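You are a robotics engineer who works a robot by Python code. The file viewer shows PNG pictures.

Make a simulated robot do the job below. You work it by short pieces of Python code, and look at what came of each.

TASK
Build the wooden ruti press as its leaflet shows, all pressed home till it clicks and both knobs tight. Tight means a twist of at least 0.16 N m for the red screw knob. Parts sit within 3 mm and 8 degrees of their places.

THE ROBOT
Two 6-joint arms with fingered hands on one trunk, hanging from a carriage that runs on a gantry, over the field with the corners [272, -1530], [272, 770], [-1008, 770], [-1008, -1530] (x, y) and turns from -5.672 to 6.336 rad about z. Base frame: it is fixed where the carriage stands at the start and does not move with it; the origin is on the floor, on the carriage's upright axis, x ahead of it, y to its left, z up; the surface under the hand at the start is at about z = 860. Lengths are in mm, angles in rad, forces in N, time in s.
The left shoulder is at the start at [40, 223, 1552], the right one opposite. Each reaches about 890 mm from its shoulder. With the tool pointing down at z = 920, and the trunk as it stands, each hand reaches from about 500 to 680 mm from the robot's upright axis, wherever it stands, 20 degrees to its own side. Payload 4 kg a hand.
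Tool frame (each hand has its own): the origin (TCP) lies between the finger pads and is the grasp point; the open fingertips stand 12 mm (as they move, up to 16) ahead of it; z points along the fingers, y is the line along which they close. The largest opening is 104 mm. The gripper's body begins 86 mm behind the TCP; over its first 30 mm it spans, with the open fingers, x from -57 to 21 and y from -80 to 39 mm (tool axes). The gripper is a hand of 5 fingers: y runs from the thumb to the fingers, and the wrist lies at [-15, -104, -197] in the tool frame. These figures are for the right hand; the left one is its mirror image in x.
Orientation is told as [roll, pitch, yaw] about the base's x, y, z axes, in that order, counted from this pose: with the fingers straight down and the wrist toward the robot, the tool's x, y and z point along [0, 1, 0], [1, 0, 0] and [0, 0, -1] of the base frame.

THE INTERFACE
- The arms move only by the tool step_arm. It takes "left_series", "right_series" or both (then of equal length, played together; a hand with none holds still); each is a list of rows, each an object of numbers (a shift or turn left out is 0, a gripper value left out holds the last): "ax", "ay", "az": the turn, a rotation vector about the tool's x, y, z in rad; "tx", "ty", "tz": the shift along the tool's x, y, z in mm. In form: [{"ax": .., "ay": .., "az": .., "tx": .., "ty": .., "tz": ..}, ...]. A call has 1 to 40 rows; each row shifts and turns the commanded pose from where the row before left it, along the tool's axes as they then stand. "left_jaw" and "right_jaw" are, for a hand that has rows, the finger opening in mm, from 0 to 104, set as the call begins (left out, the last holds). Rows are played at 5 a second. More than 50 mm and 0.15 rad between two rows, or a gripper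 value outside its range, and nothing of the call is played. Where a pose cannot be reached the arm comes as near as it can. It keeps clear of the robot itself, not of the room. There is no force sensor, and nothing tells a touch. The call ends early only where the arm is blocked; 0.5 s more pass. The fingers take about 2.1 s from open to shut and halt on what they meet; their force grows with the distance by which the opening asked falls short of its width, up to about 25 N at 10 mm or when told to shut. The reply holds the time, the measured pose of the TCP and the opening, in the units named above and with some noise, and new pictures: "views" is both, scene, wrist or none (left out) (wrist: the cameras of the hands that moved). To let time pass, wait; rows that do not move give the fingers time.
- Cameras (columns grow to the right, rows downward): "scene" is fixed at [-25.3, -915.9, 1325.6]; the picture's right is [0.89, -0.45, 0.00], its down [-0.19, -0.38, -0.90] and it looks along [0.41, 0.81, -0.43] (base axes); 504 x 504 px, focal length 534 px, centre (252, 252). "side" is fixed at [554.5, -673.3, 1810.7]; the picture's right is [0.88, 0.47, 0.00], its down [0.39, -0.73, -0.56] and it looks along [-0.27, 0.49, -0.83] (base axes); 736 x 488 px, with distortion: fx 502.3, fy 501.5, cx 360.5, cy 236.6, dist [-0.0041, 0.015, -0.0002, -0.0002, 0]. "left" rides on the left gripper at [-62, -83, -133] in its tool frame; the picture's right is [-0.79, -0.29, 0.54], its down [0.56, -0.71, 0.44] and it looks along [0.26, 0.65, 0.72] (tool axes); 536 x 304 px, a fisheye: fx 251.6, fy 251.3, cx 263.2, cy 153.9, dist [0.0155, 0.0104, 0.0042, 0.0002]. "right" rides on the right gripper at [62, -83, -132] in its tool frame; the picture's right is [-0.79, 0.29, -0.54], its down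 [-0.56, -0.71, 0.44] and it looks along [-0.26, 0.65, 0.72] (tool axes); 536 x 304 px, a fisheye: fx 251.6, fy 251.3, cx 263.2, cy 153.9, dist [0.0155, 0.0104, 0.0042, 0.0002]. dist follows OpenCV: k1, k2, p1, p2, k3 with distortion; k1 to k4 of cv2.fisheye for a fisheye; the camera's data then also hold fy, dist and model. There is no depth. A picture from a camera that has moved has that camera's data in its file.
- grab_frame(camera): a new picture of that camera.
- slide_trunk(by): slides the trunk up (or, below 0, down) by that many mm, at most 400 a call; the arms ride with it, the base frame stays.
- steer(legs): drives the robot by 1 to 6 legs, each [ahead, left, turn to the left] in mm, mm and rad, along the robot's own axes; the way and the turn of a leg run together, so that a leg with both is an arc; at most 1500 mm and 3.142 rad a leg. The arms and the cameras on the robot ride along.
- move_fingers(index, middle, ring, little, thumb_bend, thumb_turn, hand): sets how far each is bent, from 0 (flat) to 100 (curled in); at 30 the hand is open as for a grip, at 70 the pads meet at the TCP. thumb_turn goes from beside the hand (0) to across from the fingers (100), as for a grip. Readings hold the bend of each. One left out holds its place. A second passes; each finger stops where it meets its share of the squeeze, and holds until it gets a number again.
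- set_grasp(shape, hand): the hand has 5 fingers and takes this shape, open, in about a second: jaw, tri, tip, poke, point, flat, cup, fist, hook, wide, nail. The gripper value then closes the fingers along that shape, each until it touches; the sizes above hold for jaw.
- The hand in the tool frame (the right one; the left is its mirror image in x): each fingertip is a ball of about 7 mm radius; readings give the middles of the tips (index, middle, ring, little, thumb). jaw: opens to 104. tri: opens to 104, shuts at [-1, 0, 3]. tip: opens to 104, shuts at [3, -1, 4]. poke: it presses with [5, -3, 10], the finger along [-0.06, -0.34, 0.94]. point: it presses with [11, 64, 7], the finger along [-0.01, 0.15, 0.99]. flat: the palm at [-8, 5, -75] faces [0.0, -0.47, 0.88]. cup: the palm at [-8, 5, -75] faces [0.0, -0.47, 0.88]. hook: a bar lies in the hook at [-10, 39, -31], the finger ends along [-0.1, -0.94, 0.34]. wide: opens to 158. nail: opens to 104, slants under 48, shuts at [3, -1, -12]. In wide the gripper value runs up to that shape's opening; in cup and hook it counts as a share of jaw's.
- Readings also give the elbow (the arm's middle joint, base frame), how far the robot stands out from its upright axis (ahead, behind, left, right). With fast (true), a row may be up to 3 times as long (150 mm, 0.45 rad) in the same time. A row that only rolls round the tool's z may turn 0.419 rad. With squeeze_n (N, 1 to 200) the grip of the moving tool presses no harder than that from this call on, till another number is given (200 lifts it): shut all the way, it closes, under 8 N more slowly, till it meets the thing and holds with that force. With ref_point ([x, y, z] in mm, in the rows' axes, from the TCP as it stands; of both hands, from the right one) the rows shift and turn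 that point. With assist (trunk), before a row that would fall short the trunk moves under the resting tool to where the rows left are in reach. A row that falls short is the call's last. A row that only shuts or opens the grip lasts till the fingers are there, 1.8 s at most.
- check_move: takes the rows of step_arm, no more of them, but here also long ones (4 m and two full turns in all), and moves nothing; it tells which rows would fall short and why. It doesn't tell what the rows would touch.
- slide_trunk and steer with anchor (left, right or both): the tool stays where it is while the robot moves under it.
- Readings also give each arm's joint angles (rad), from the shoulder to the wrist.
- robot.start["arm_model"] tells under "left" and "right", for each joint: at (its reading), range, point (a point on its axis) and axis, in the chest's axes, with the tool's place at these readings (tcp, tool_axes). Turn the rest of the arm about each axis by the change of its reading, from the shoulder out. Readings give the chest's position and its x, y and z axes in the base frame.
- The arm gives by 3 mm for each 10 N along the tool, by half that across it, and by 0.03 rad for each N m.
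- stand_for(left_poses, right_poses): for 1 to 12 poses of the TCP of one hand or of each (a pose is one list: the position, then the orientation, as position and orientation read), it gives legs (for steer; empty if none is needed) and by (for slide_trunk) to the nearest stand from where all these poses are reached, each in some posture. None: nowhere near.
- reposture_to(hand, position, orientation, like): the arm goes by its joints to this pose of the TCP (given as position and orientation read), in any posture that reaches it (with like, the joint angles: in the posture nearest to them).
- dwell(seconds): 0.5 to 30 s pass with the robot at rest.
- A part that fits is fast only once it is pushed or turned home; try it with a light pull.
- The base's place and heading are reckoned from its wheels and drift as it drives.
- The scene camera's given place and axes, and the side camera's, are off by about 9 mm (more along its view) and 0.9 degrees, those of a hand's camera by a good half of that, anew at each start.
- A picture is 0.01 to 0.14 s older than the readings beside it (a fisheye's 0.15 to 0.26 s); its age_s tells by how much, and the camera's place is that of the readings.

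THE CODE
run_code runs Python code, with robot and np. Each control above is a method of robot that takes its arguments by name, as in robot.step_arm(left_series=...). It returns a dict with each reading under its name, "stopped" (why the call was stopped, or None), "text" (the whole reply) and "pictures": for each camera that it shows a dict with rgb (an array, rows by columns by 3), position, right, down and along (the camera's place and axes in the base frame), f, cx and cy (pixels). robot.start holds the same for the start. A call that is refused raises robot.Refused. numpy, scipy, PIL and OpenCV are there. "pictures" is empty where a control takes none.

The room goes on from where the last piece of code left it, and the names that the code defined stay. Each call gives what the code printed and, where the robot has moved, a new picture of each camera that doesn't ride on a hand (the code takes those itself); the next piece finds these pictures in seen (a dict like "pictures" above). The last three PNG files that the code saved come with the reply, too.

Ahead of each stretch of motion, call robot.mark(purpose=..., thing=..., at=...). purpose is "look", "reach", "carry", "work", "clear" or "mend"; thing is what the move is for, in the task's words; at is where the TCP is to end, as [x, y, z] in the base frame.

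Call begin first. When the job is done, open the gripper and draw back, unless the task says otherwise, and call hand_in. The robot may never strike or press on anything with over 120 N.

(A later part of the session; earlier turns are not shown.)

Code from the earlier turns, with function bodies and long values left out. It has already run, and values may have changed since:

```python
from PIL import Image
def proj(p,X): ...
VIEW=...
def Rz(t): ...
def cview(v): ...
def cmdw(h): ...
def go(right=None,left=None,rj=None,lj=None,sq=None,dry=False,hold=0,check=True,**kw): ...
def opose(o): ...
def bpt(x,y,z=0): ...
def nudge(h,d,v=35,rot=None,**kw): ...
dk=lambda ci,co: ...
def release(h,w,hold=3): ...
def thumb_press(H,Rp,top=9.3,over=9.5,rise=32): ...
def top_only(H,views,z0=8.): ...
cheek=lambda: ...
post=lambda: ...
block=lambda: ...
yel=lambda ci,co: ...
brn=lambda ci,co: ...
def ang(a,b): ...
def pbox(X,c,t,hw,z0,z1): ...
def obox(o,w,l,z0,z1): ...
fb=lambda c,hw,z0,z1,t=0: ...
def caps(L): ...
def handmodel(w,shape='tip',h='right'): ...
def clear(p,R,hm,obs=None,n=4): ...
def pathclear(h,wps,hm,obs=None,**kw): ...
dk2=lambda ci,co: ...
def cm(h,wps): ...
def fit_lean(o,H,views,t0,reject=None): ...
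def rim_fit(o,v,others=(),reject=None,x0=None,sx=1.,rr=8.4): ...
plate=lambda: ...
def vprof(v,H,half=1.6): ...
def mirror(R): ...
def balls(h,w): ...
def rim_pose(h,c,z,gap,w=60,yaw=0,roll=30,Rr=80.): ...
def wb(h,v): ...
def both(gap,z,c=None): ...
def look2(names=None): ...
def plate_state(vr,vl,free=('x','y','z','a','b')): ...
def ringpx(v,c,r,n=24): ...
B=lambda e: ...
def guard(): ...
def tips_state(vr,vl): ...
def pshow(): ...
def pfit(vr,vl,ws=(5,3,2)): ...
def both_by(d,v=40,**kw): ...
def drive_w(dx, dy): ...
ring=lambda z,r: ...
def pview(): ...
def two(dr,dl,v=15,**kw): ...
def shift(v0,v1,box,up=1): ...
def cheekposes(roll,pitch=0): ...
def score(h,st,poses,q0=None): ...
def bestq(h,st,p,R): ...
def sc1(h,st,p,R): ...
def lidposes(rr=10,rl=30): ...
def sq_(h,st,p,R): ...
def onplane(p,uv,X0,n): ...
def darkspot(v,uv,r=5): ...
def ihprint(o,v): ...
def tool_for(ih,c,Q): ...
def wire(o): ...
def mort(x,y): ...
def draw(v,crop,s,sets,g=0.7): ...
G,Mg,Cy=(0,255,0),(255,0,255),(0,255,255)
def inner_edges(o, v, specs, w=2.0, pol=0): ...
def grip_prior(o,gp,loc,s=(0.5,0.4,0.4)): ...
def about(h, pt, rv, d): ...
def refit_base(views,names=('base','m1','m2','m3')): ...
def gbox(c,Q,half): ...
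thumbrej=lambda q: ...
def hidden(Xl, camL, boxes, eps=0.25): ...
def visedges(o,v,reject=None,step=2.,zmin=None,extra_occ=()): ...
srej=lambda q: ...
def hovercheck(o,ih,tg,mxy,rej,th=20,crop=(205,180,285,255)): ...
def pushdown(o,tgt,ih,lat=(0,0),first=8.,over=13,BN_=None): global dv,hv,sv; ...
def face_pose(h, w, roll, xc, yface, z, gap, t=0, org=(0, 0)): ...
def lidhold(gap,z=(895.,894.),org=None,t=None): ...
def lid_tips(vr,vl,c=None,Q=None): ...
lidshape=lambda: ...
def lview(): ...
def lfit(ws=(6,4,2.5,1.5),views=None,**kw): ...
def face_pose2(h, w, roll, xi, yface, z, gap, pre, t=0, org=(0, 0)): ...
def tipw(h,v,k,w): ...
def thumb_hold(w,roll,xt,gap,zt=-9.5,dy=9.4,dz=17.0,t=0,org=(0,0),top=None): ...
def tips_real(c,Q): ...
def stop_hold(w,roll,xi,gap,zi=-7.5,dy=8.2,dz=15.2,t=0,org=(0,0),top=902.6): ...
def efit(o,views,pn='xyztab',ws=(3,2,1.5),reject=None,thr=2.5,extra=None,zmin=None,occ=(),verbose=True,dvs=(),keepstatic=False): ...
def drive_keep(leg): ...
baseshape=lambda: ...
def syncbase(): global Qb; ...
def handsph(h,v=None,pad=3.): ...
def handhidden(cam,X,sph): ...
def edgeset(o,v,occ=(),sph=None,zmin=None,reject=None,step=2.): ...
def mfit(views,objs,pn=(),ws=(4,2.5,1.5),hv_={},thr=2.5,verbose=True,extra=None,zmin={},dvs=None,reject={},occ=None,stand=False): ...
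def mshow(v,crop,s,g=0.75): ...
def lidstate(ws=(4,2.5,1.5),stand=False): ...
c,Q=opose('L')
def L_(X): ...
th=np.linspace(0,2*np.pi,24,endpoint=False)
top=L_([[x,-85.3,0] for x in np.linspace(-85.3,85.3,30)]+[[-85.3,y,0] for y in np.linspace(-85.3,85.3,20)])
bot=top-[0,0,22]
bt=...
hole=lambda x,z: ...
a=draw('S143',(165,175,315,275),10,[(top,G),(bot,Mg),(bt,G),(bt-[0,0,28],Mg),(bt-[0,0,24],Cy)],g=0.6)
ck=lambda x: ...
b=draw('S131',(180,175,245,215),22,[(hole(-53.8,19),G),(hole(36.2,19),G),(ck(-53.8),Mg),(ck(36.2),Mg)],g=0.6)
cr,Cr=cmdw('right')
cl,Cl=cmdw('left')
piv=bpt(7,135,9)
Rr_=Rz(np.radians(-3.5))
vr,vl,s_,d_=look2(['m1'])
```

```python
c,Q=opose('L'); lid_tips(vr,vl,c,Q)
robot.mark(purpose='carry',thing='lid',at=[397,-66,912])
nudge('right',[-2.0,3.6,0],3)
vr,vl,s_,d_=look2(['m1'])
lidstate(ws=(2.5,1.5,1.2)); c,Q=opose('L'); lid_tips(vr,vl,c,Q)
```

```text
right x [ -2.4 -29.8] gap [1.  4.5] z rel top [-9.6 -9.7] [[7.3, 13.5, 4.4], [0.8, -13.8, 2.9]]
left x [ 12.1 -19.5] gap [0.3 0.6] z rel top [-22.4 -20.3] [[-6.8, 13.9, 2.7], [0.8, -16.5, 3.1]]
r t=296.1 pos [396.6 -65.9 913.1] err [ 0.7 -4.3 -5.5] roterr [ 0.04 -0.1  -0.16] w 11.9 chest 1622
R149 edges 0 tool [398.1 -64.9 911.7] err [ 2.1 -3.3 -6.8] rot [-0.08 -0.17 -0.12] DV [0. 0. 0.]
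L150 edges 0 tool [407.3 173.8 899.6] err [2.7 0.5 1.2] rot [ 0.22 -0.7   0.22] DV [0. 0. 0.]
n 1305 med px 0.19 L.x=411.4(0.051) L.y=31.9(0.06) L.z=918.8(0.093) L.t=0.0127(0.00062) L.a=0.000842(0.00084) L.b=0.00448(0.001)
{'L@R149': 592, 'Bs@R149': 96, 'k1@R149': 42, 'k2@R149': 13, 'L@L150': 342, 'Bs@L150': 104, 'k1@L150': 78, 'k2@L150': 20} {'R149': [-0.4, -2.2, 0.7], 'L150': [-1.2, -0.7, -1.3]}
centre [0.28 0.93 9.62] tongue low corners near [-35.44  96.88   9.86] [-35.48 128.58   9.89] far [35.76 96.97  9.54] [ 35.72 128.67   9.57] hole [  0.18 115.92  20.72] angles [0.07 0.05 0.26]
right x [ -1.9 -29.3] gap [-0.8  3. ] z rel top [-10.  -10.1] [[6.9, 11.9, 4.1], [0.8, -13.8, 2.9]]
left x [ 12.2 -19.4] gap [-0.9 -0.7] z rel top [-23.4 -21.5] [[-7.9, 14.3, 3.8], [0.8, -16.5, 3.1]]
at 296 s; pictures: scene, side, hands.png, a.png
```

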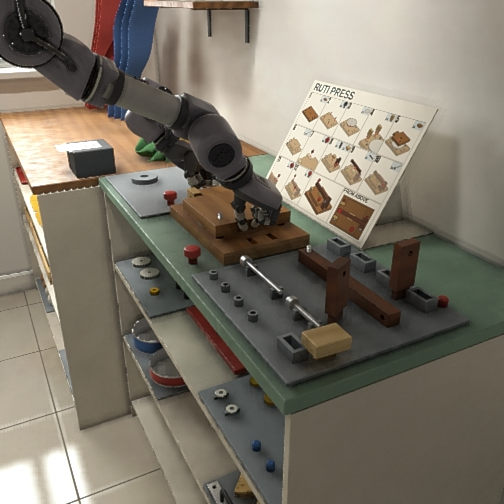

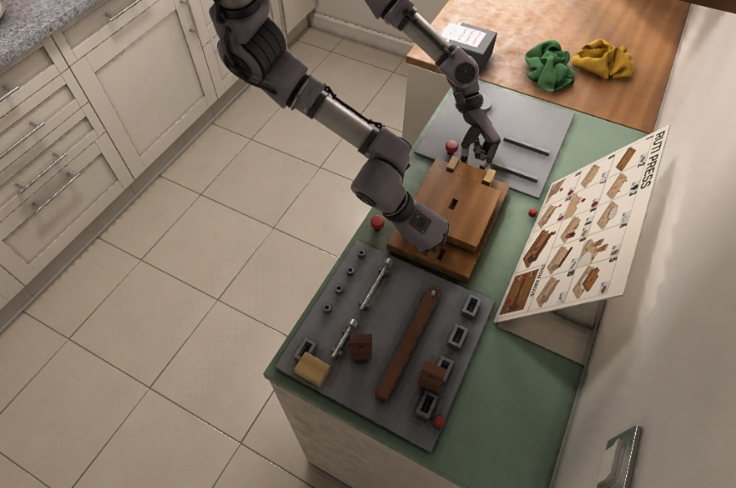

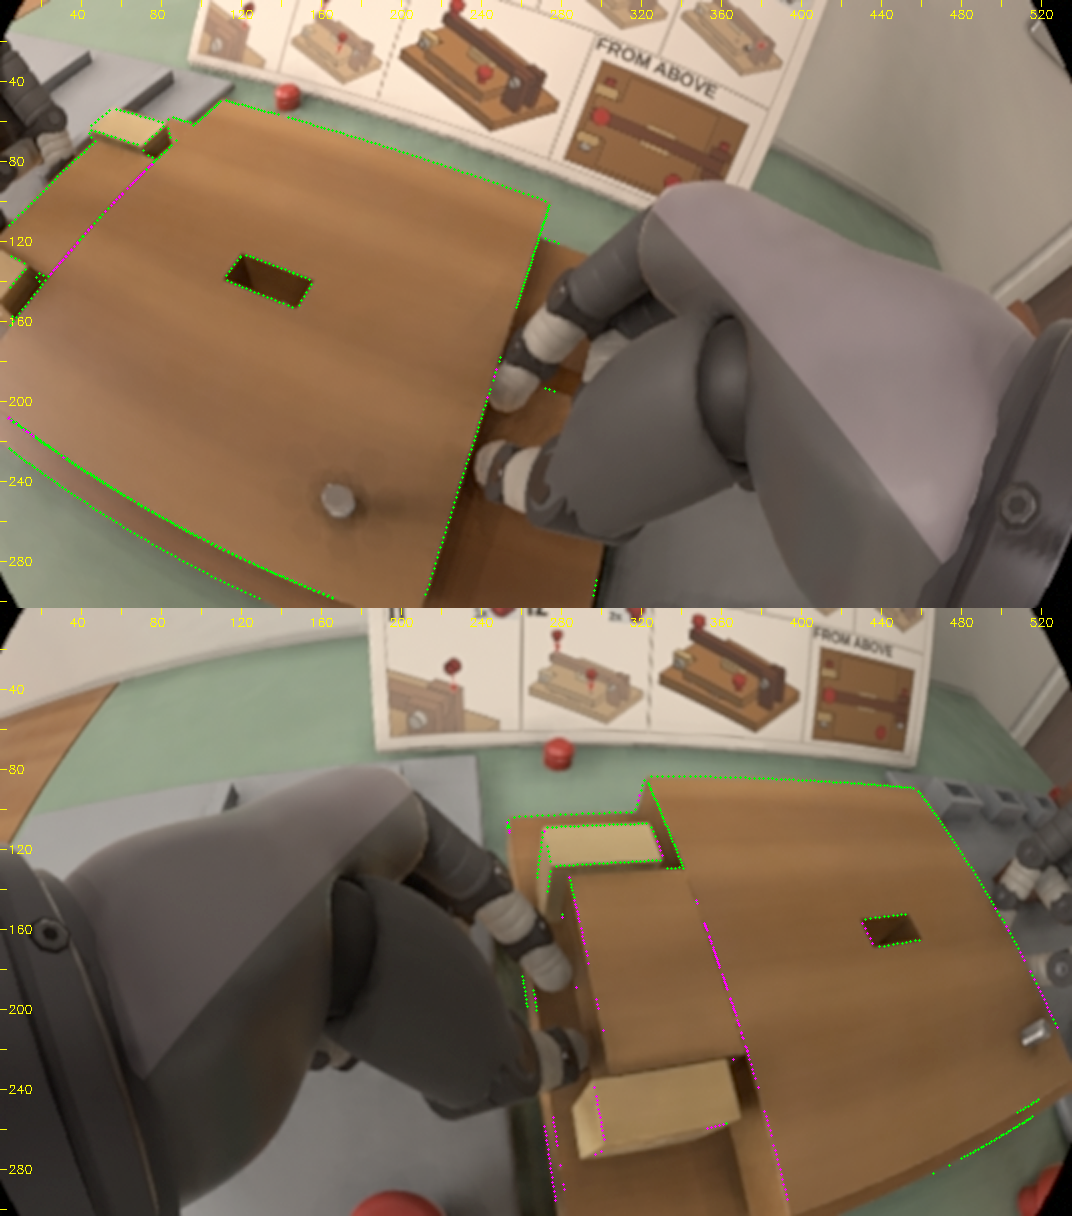

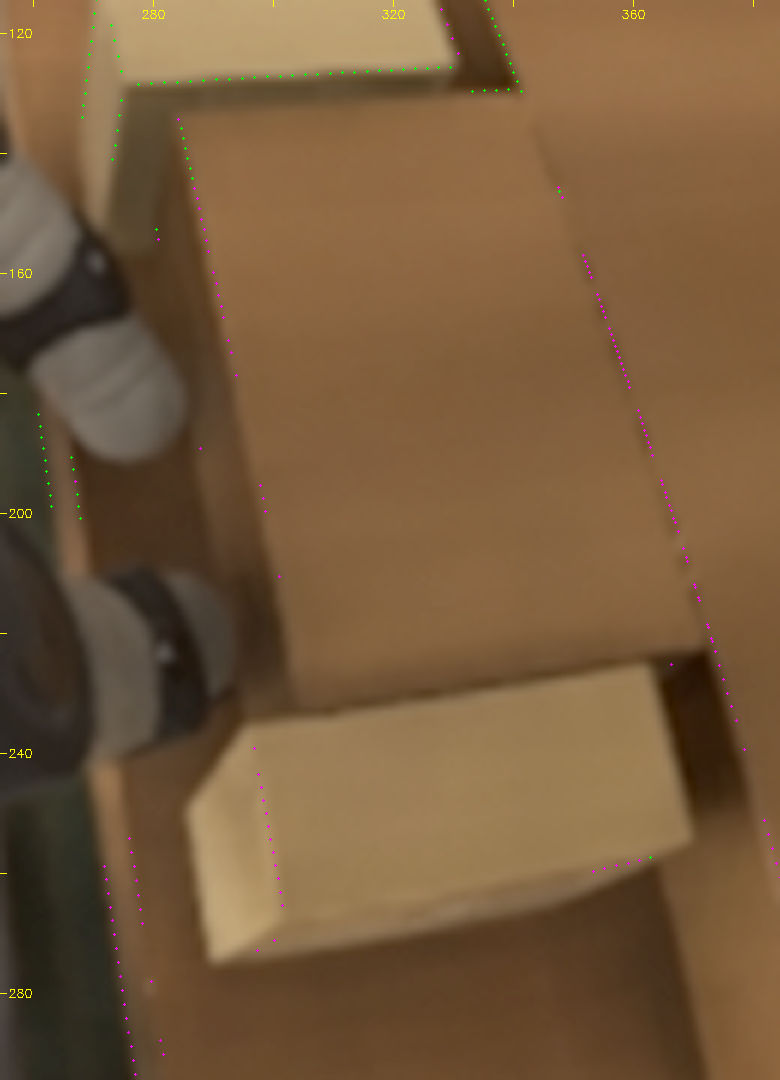

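```python
lidstate(ws=(4,3,2.5,1.5,1.2)); 
def pair():
    global vr,vl,s_,d_
    vr,vl,s_,d_=look2(['m1']); lidstate(ws=(4,3,2.5,1.5,1.2)); c,Q=opose('L'); lid_tips(vr,vl,c,Q)
pair()
```

```text
n 1556 med px 0.18 L.x=411.4(0.042) L.y=32.2(0.048) L.z=919.0(0.088) L.t=0.0105(0.00053) L.a=0.000166(0.00079) L.b=0.00474(0.0009)
{'L@R149': 597, 'Bs@R149': 100, 'k1@R149': 42, 'k2@R149': 14, 'L@L150': 466, 'Bs@L150': 132, 'k1@L150': 80, 'k2@L150': 107} {'R149': [-0.6, -1.5, 0.9], 'L150': [-2.0, -2.0, 0.3]}
centre [0.23 1.17 9.73] tongue low corners near [-35.28  97.2    9.91] [-35.25 128.9    9.92] far [35.92 97.14  9.58] [ 35.95 128.84   9.58] hole [  0.39 116.17  20.75] angles [-0.05  0.01  0.27]
R151 edges 0 tool [398.1 -64.9 911.7] err [ 2.1 -3.3 -6.8] rot [-0.08 -0.17 -0.12] DV [0. 0. 0.]
L152 edges 0 tool [407.2 173.8 899.5] err [2.7 0.5 1.2] rot [ 0.21 -0.7   0.22] DV [0. 0. 0.]
n 1551 med px 0.18 L.x=411.4(0.042) L.y=32.2(0.048) L.z=918.9(0.089) L.t=0.0105(0.00053) L.a=0.000242(0.0008) L.b=0.0046(0.0009)
{'L@R151': 597, 'Bs@R151': 99, 'k1@R151': 42, 'k2@R151': 14, 'L@L152': 465, 'Bs@L152': 131, 'k1@L152': 80, 'k2@L152': 105} {'R151': [-0.6, -1.5, 0.9], 'L152': [-2.0, -2.0, 0.3]}
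centre [0.23 1.17 9.71] tongue low corners near [-35.28  97.2    9.9 ] [-35.25 128.9    9.91] far [35.92 97.14  9.57] [ 35.95 128.84   9.58] hole [  0.39 116.17  20.74] angles [-0.05  0.01  0.26]
right x [ -1.9 -29.3] gap [-0.7  3.1] z rel top [ -9.9 -10.1] [[6.9, 11.9, 4.1], [0.8, -13.8, 2.9]]
left x [ 10.8 -20.8] gap [-0.9 -1. ] z rel top [-22.1 -20.1] [[-7.9, 14.3, 3.8], [0.8, -16.5, 3.1]]
at 296 s; pictures: hands.png, a.png
```

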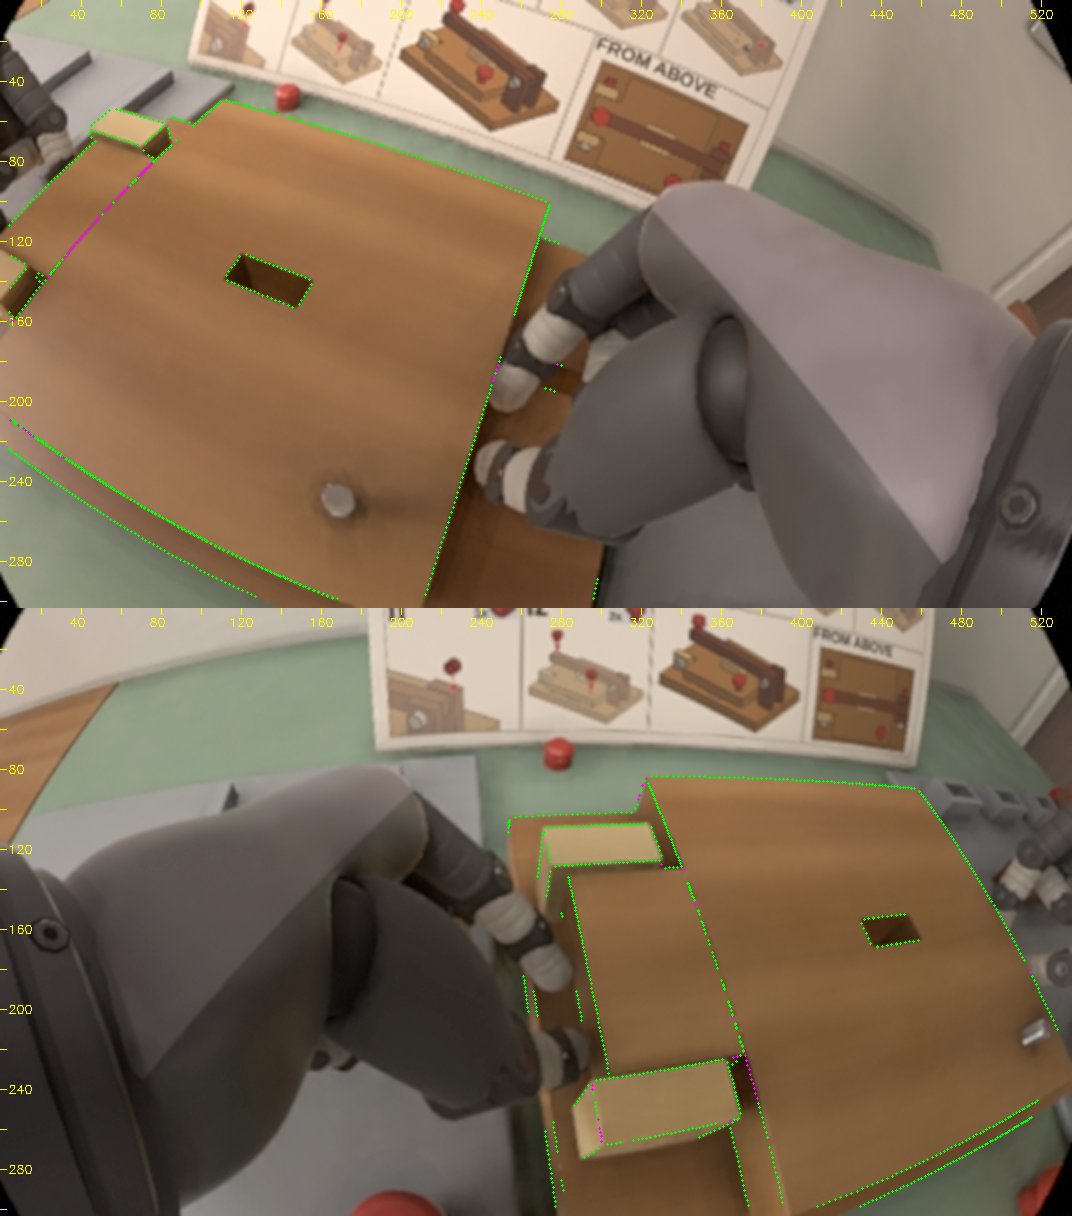

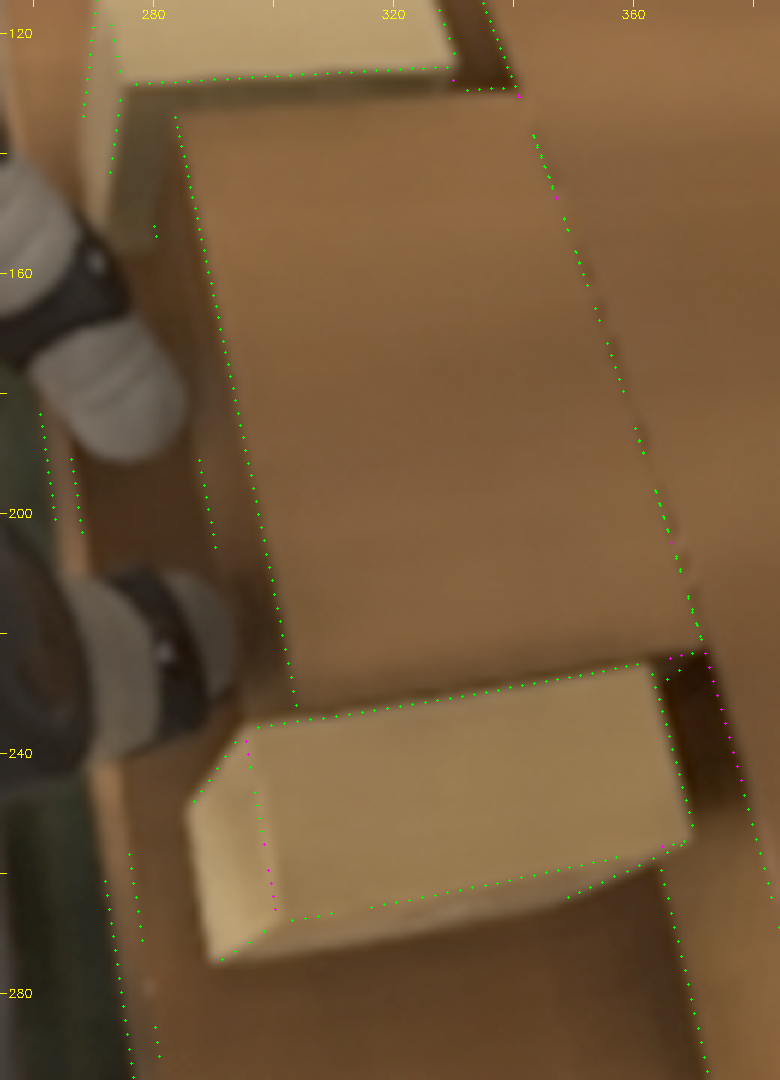

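```python
two(np.array([0,-4.5,0]),np.array([0,-2.2,0]),3)
pair()
```

```text
r t=298.2 pos [398.9 -67.5 913.2] err [ 2.9 -1.4 -5.4] roterr [-0.03 -0.21  0.07] w 12.5 chest 1622
l t=298.2 pos [406.1 172.4 898.7] err [1.5 1.3 0.3] roterr [ 0.19 -0.8   0.39] w 16.5 chest 1622
R153 edges 0 tool [397.6 -66.9 913.4] err [ 1.6 -0.8 -5.2] rot [ 0.07 -0.18 -0.13] DV [0. 0. 0.]
L154 edges 0 tool [406.  173.4 898.1] err [ 1.5  2.3 -0.2] rot [ 0.17 -0.77  0.29] DV [0. 0. 0.]
n 1536 med px 0.18 L.x=411.3(0.042) L.y=32.3(0.049) L.z=919.1(0.087) L.t=0.0104(0.00053) L.a=-0.0013(0.00079) L.b=0.00351(0.00091)
{'L@R153': 602, 'Bs@R153': 101, 'k1@R153': 42, 'k2@R153': 12, 'L@L154': 454, 'Bs@L154': 132, 'k1@L154': 78, 'k2@L154': 97} {'R153': [-0.4, -1.7, -0.0], 'L154': [-0.7, -2.0, 1.5]}
centre [0.22 1.22 9.83] tongue low corners near [-35.29  97.26   9.83] [-35.26 128.96   9.79] far [35.91 97.19  9.58] [ 35.94 128.89   9.54] hole [  0.37 116.24  20.68] angles [-0.06 -0.07  0.2 ]
right x [ -2.1 -29.5] gap [2.  5.8] z rel top [-9.3 -9.5] [[6.5, 13.2, 3.3], [0.8, -13.8, 2.9]]
left x [ 11.2 -20.4] gap [-1.2 -1.3] z rel top [-22.2 -20.2] [[-7.9, 14.3, 3.8], [0.8, -16.5, 3.1]]
at 298 s; pictures: scene, side, hands.png, a.png
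```

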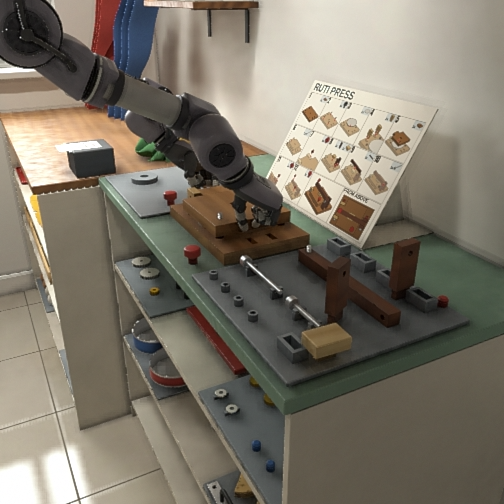

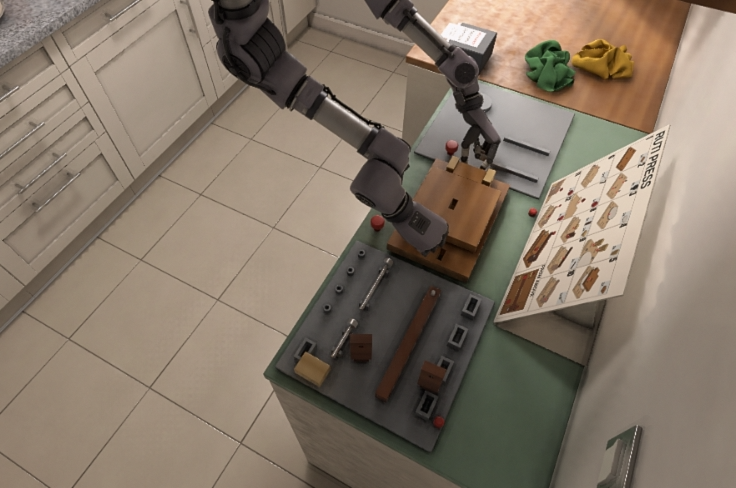

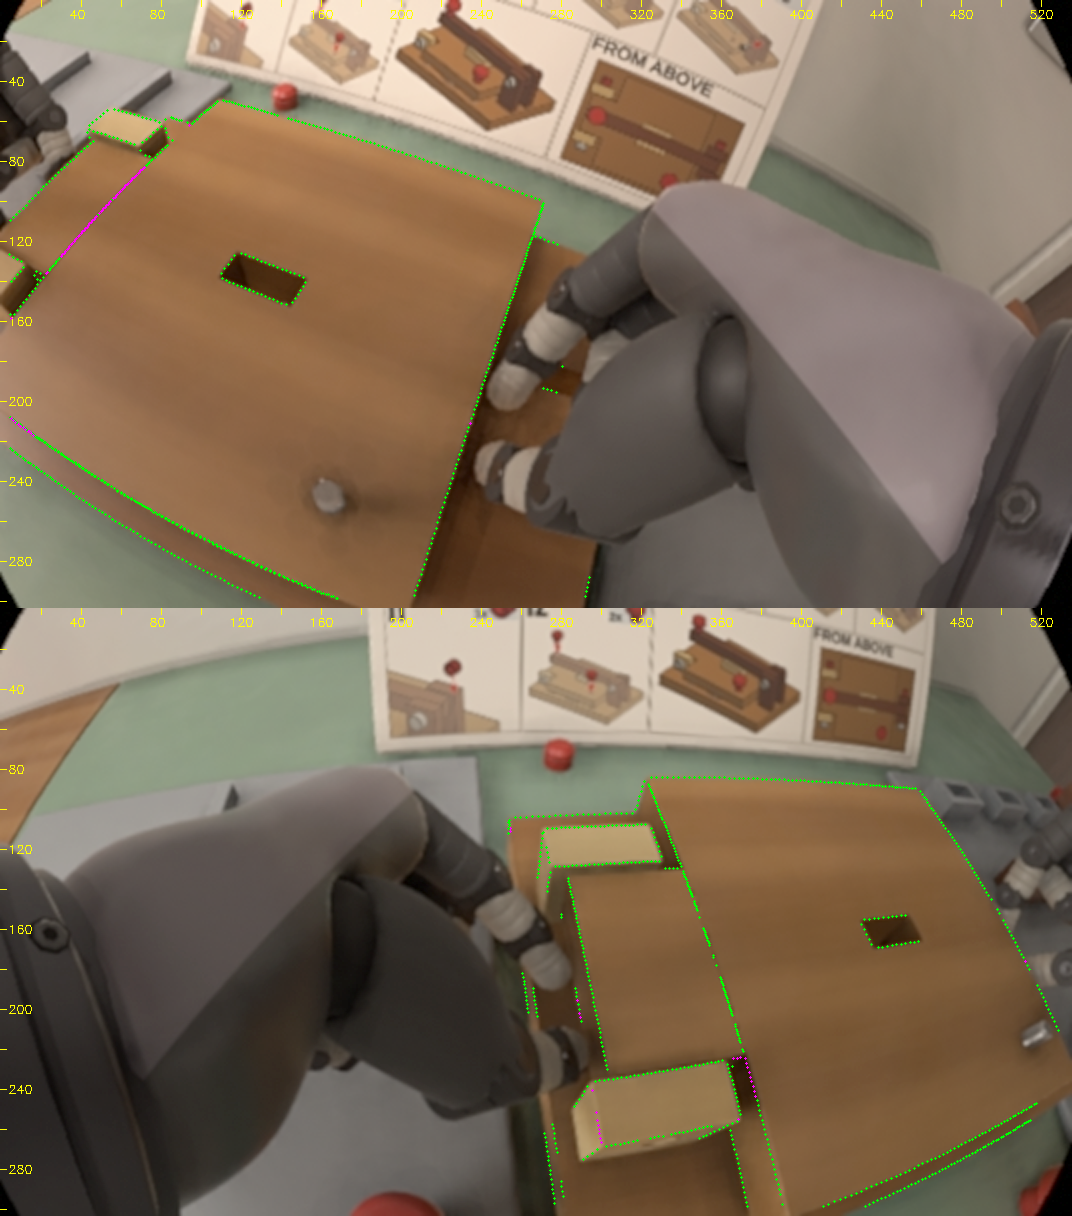

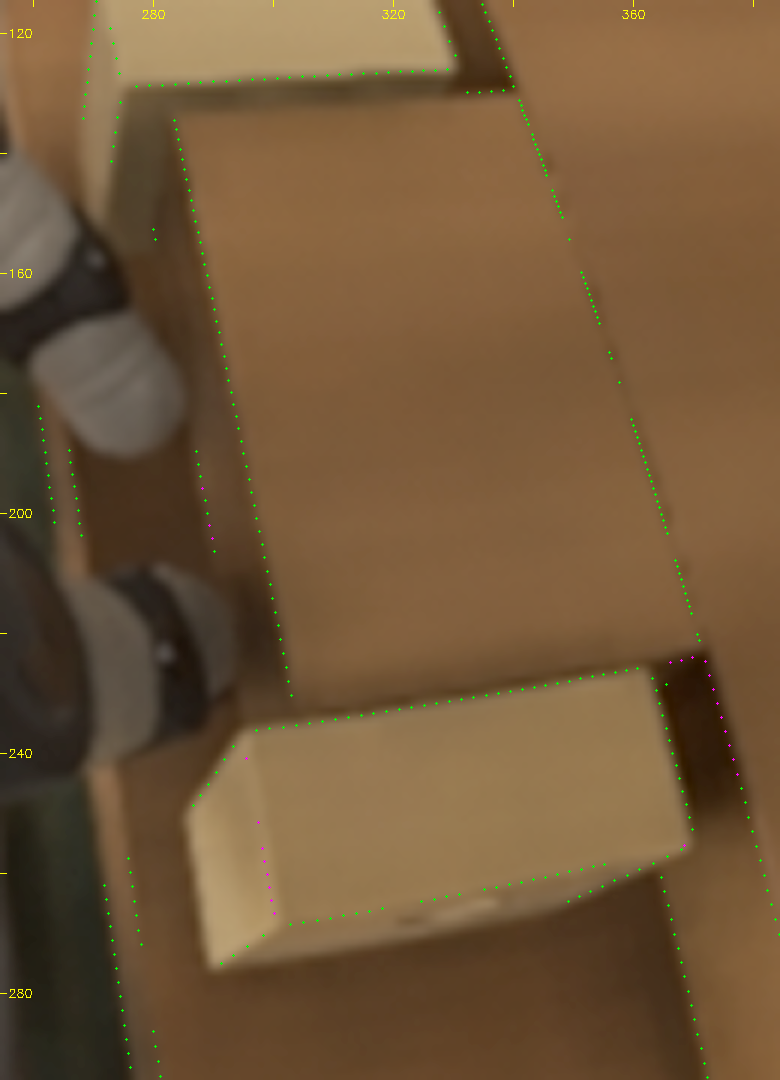

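```python
nudge('left',[0,-2.0,0],3)
pair()
```

```text
l t=299.1 pos [406.1 170.5 898.7] err [1.5 1.4 0.3] roterr [ 0.19 -0.8   0.33] w 15.3 chest 1622
R155 edges 0 tool [397.6 -66.7 913.4] err [ 1.7 -0.6 -5.2] rot [ 0.08 -0.18 -0.14] DV [0. 0. 0.]
L156 edges 0 tool [406.6 169.6 899.3] err [2.1 0.4 1. ] rot [ 0.16 -0.77  0.3 ] DV [0. 0. 0.]
n 1544 med px 0.18 L.x=411.5(0.043) L.y=31.0(0.05) L.z=919.1(0.088) L.t=0.00711(0.00054) L.a=-0.00149(0.0008) L.b=0.00392(0.00091)
{'L@R155': 599, 'Bs@R155': 99, 'k1@R155': 43, 'k2@R155': 14, 'L@L156': 471, 'Bs@L156': 130, 'k1@L156': 72, 'k2@L156': 98} {'R155': [-0.4, -1.8, -0.1], 'L156': [-0.9, 0.2, 0.6]}
centre [ 0.35 -0.08  9.83] tongue low corners near [-34.84  96.08   9.83] [-34.7  127.78   9.78] far [36.36 95.77  9.55] [ 36.5  127.47   9.5 ] hole [  0.89 114.94  20.66] angles [-0.25 -0.09  0.22]
right x [ -2.  -29.3] gap [0.5 4.4] z rel top [-9.4 -9.6] [[6.5, 13.2, 3.3], [0.8, -13.8, 2.9]]
left x [ 11.2 -20.4] gap [-1.4 -1.7] z rel top [-21.7 -19.9] [[-6.6, 15.6, 5.0], [0.8, -16.5, 3.1]]
at 299 s; pictures: scene, side, hands.png, a.png
```

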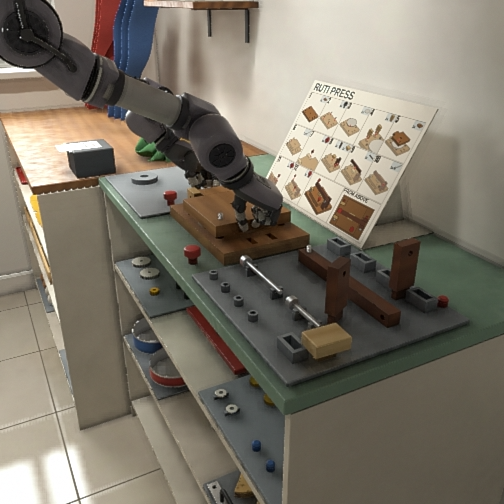

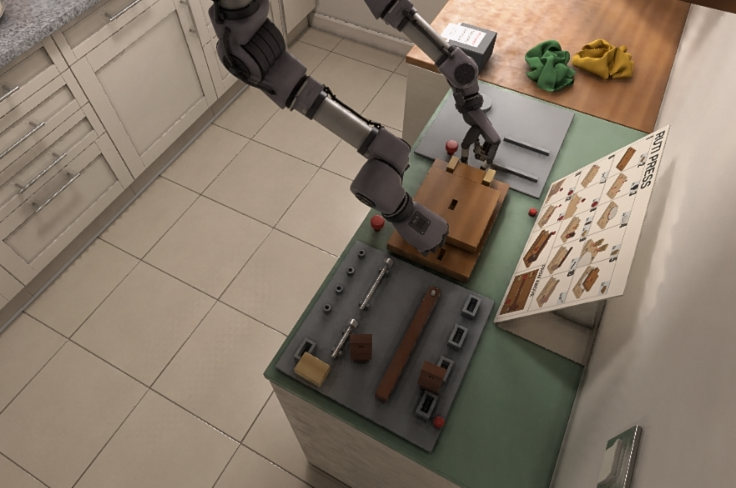

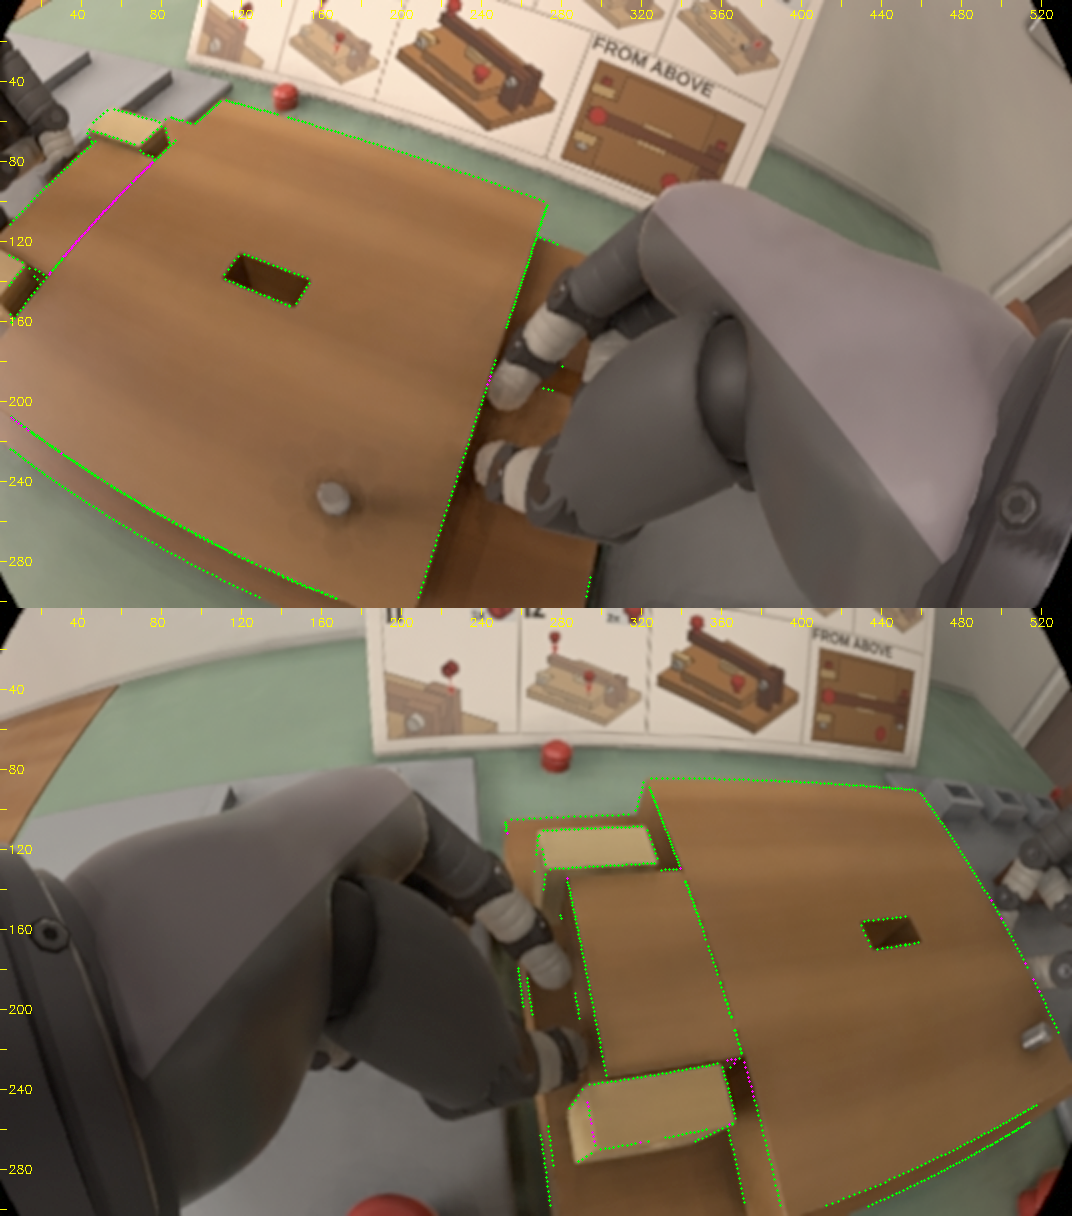

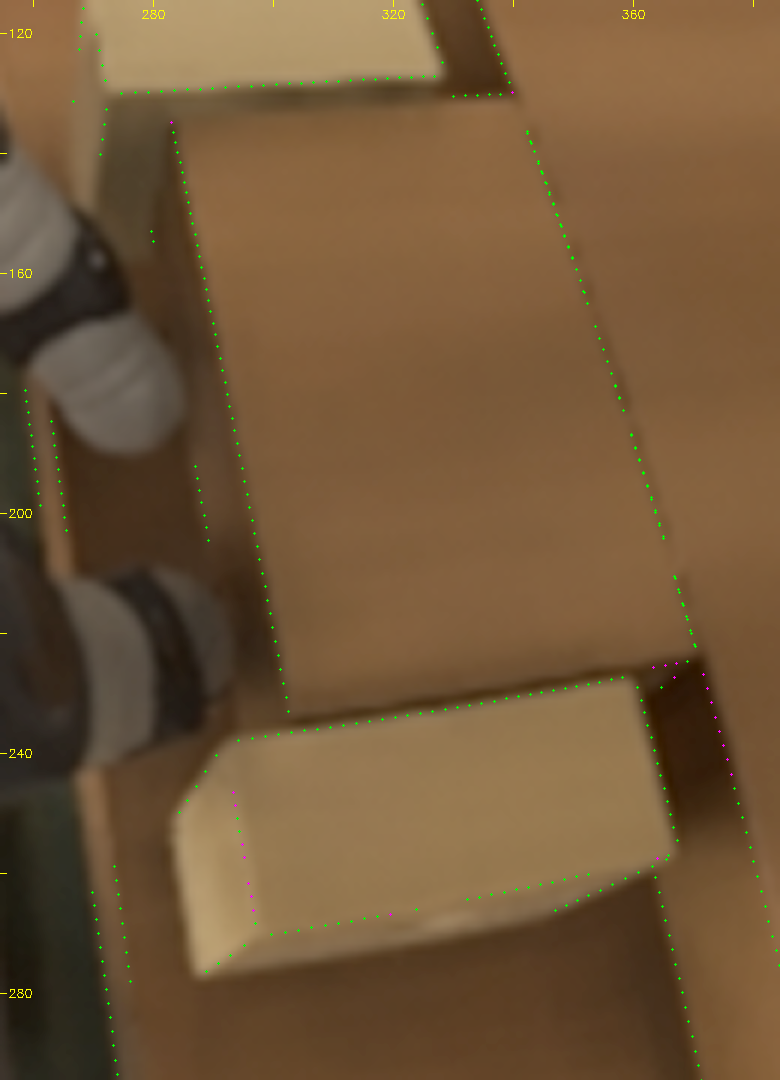

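```python
def bestviews(X,n=8,cams='RL',minpx=15):
    out=[]
    for v in VIEW:
        if v[0] not in cams or 'tool' not in VIEW[v]: continue
        p=cview(v); X2=np.atleast_2d(np.array(X,float)); d=X2-p['position']
        if ((d@p['along'])/np.linalg.norm(d,axis=1)).min()<0.3: continue
        uv=proj(p,X2)
        if (uv[:,0]<minpx).any() or (uv[:,0]>536-minpx).any() or (uv[:,1]<minpx).any() or (uv[:,1]>304-minpx).any(): continue
        u=uv.mean(0); hid=(u[0]>240 and u[1]>90) if v[0]=='R' else (u[0]<290 and u[1]>90)
        if not hid: out.append((round(float(np.linalg.norm(d,axis=1).mean())),v,u.round().tolist()))
    return sorted(out)[:n]
print('long',bestviews([[343,-152,886],[343,-279,886]],14))
print('short',bestviews([[342,-314,886],[342,-397,886]],14))
print('cap1',bestviews([570,-406,875],10)); print('cap2',bestviews([576,138,868],10))
print('knobA',bestviews([274,-71,880],6)); print('knobB',bestviews([333,219,890],6))
```

```text
long [(223, 'R2', [99.0, 87.0]), (294, 'R1', [101.0, 145.0])]
short [(146, 'R43', [207.0, 167.0]), (148, 'R42', [208.0, 169.0]), (164, 'R41', [185.0, 174.0]), (184, 'R78', [131.0, 234.0]), (185, 'R44', [197.0, 167.0]), (197, 'R3', [102.0, 77.0]), (246, 'R77', [131.0, 249.0]), (258, 'R4', [137.0, 125.0]), (291, 'R1', [212.0, 197.0]), (292, 'R79', [132.0, 256.0]), (399, 'R34', [423.0, 90.0])]
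cap1 [(414, 'R2', [289.0, 46.0]), (419, 'R0', [236.0, 188.0]), (433, 'R4', [210.0, 29.0]), (514, 'R36', [361.0, 17.0]), (515, 'R35', [361.0, 17.0]), (526, 'R34', [331.0, 19.0]), (531, 'R25', [339.0, 32.0]), (531, 'R26', [339.0, 32.0]), (537, 'R40', [351.0, 89.0]), (552, 'R38', [318.0, 63.0])]
cap2 [(227, 'R16', [22.0, 87.0]), (237, 'R15', [25.0, 97.0]), (252, 'R46', [228.0, 121.0]), (255, 'R45', [224.0, 121.0]), (258, 'R17', [32.0, 112.0]), (279, 'R47', [233.0, 268.0]), (302, 'L144', [284.0, 72.0]), (302, 'L146', [285.0, 72.0]), (302, 'L156', [278.0, 73.0]), (303, 'L148', [278.0, 71.0])]
knobA [(132, 'R30', [148.0, 278.0]), (144, 'R31', [136.0, 272.0]), (144, 'R32', [136.0, 273.0]), (153, 'R33', [121.0, 268.0]), (192, 'R28', [112.0, 278.0]), (193, 'R29', [110.0, 279.0])]
knobB [(168, 'R95', [134.0, 218.0]), (170, 'R96', [133.0, 217.0]), (190, 'R94', [137.0, 224.0]), (197, 'R93', [134.0, 226.0]), (199, 'R92', [133.0, 227.0]), (213, 'R9', [193.0, 78.0])]
at 299 s; pictures: none, as the robot has not moved
```

```python
a=draw('R2',(20,20,200,160),5,[],g=0.7); b=draw('R43',(120,90,300,230),5,[],g=0.7); c_=draw('R3',(20,20,200,160),5,[],g=0.7); d=draw('R78',(40,164,220,304),5,[],g=0.7)
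Image.fromarray(np.vstack([np.hstack([a,b]),np.hstack([c_,d])])).save('a.png')
ims=[draw(v,(int(u-20),int(w-20),int(u+20),int(w+20)),12,[],g=0.6) for v,u,w in [('R16',22,87),('R46',228,121),('R47',233,268),('L156',278,73),('R2',289,46),('R0',236,188)]]
Image.fromarray(np.vstack([np.hstack(ims[:3]),np.hstack(ims[3:])])).save('b.png')
```

```text
at 299 s; pictures: a.png, b.png
```

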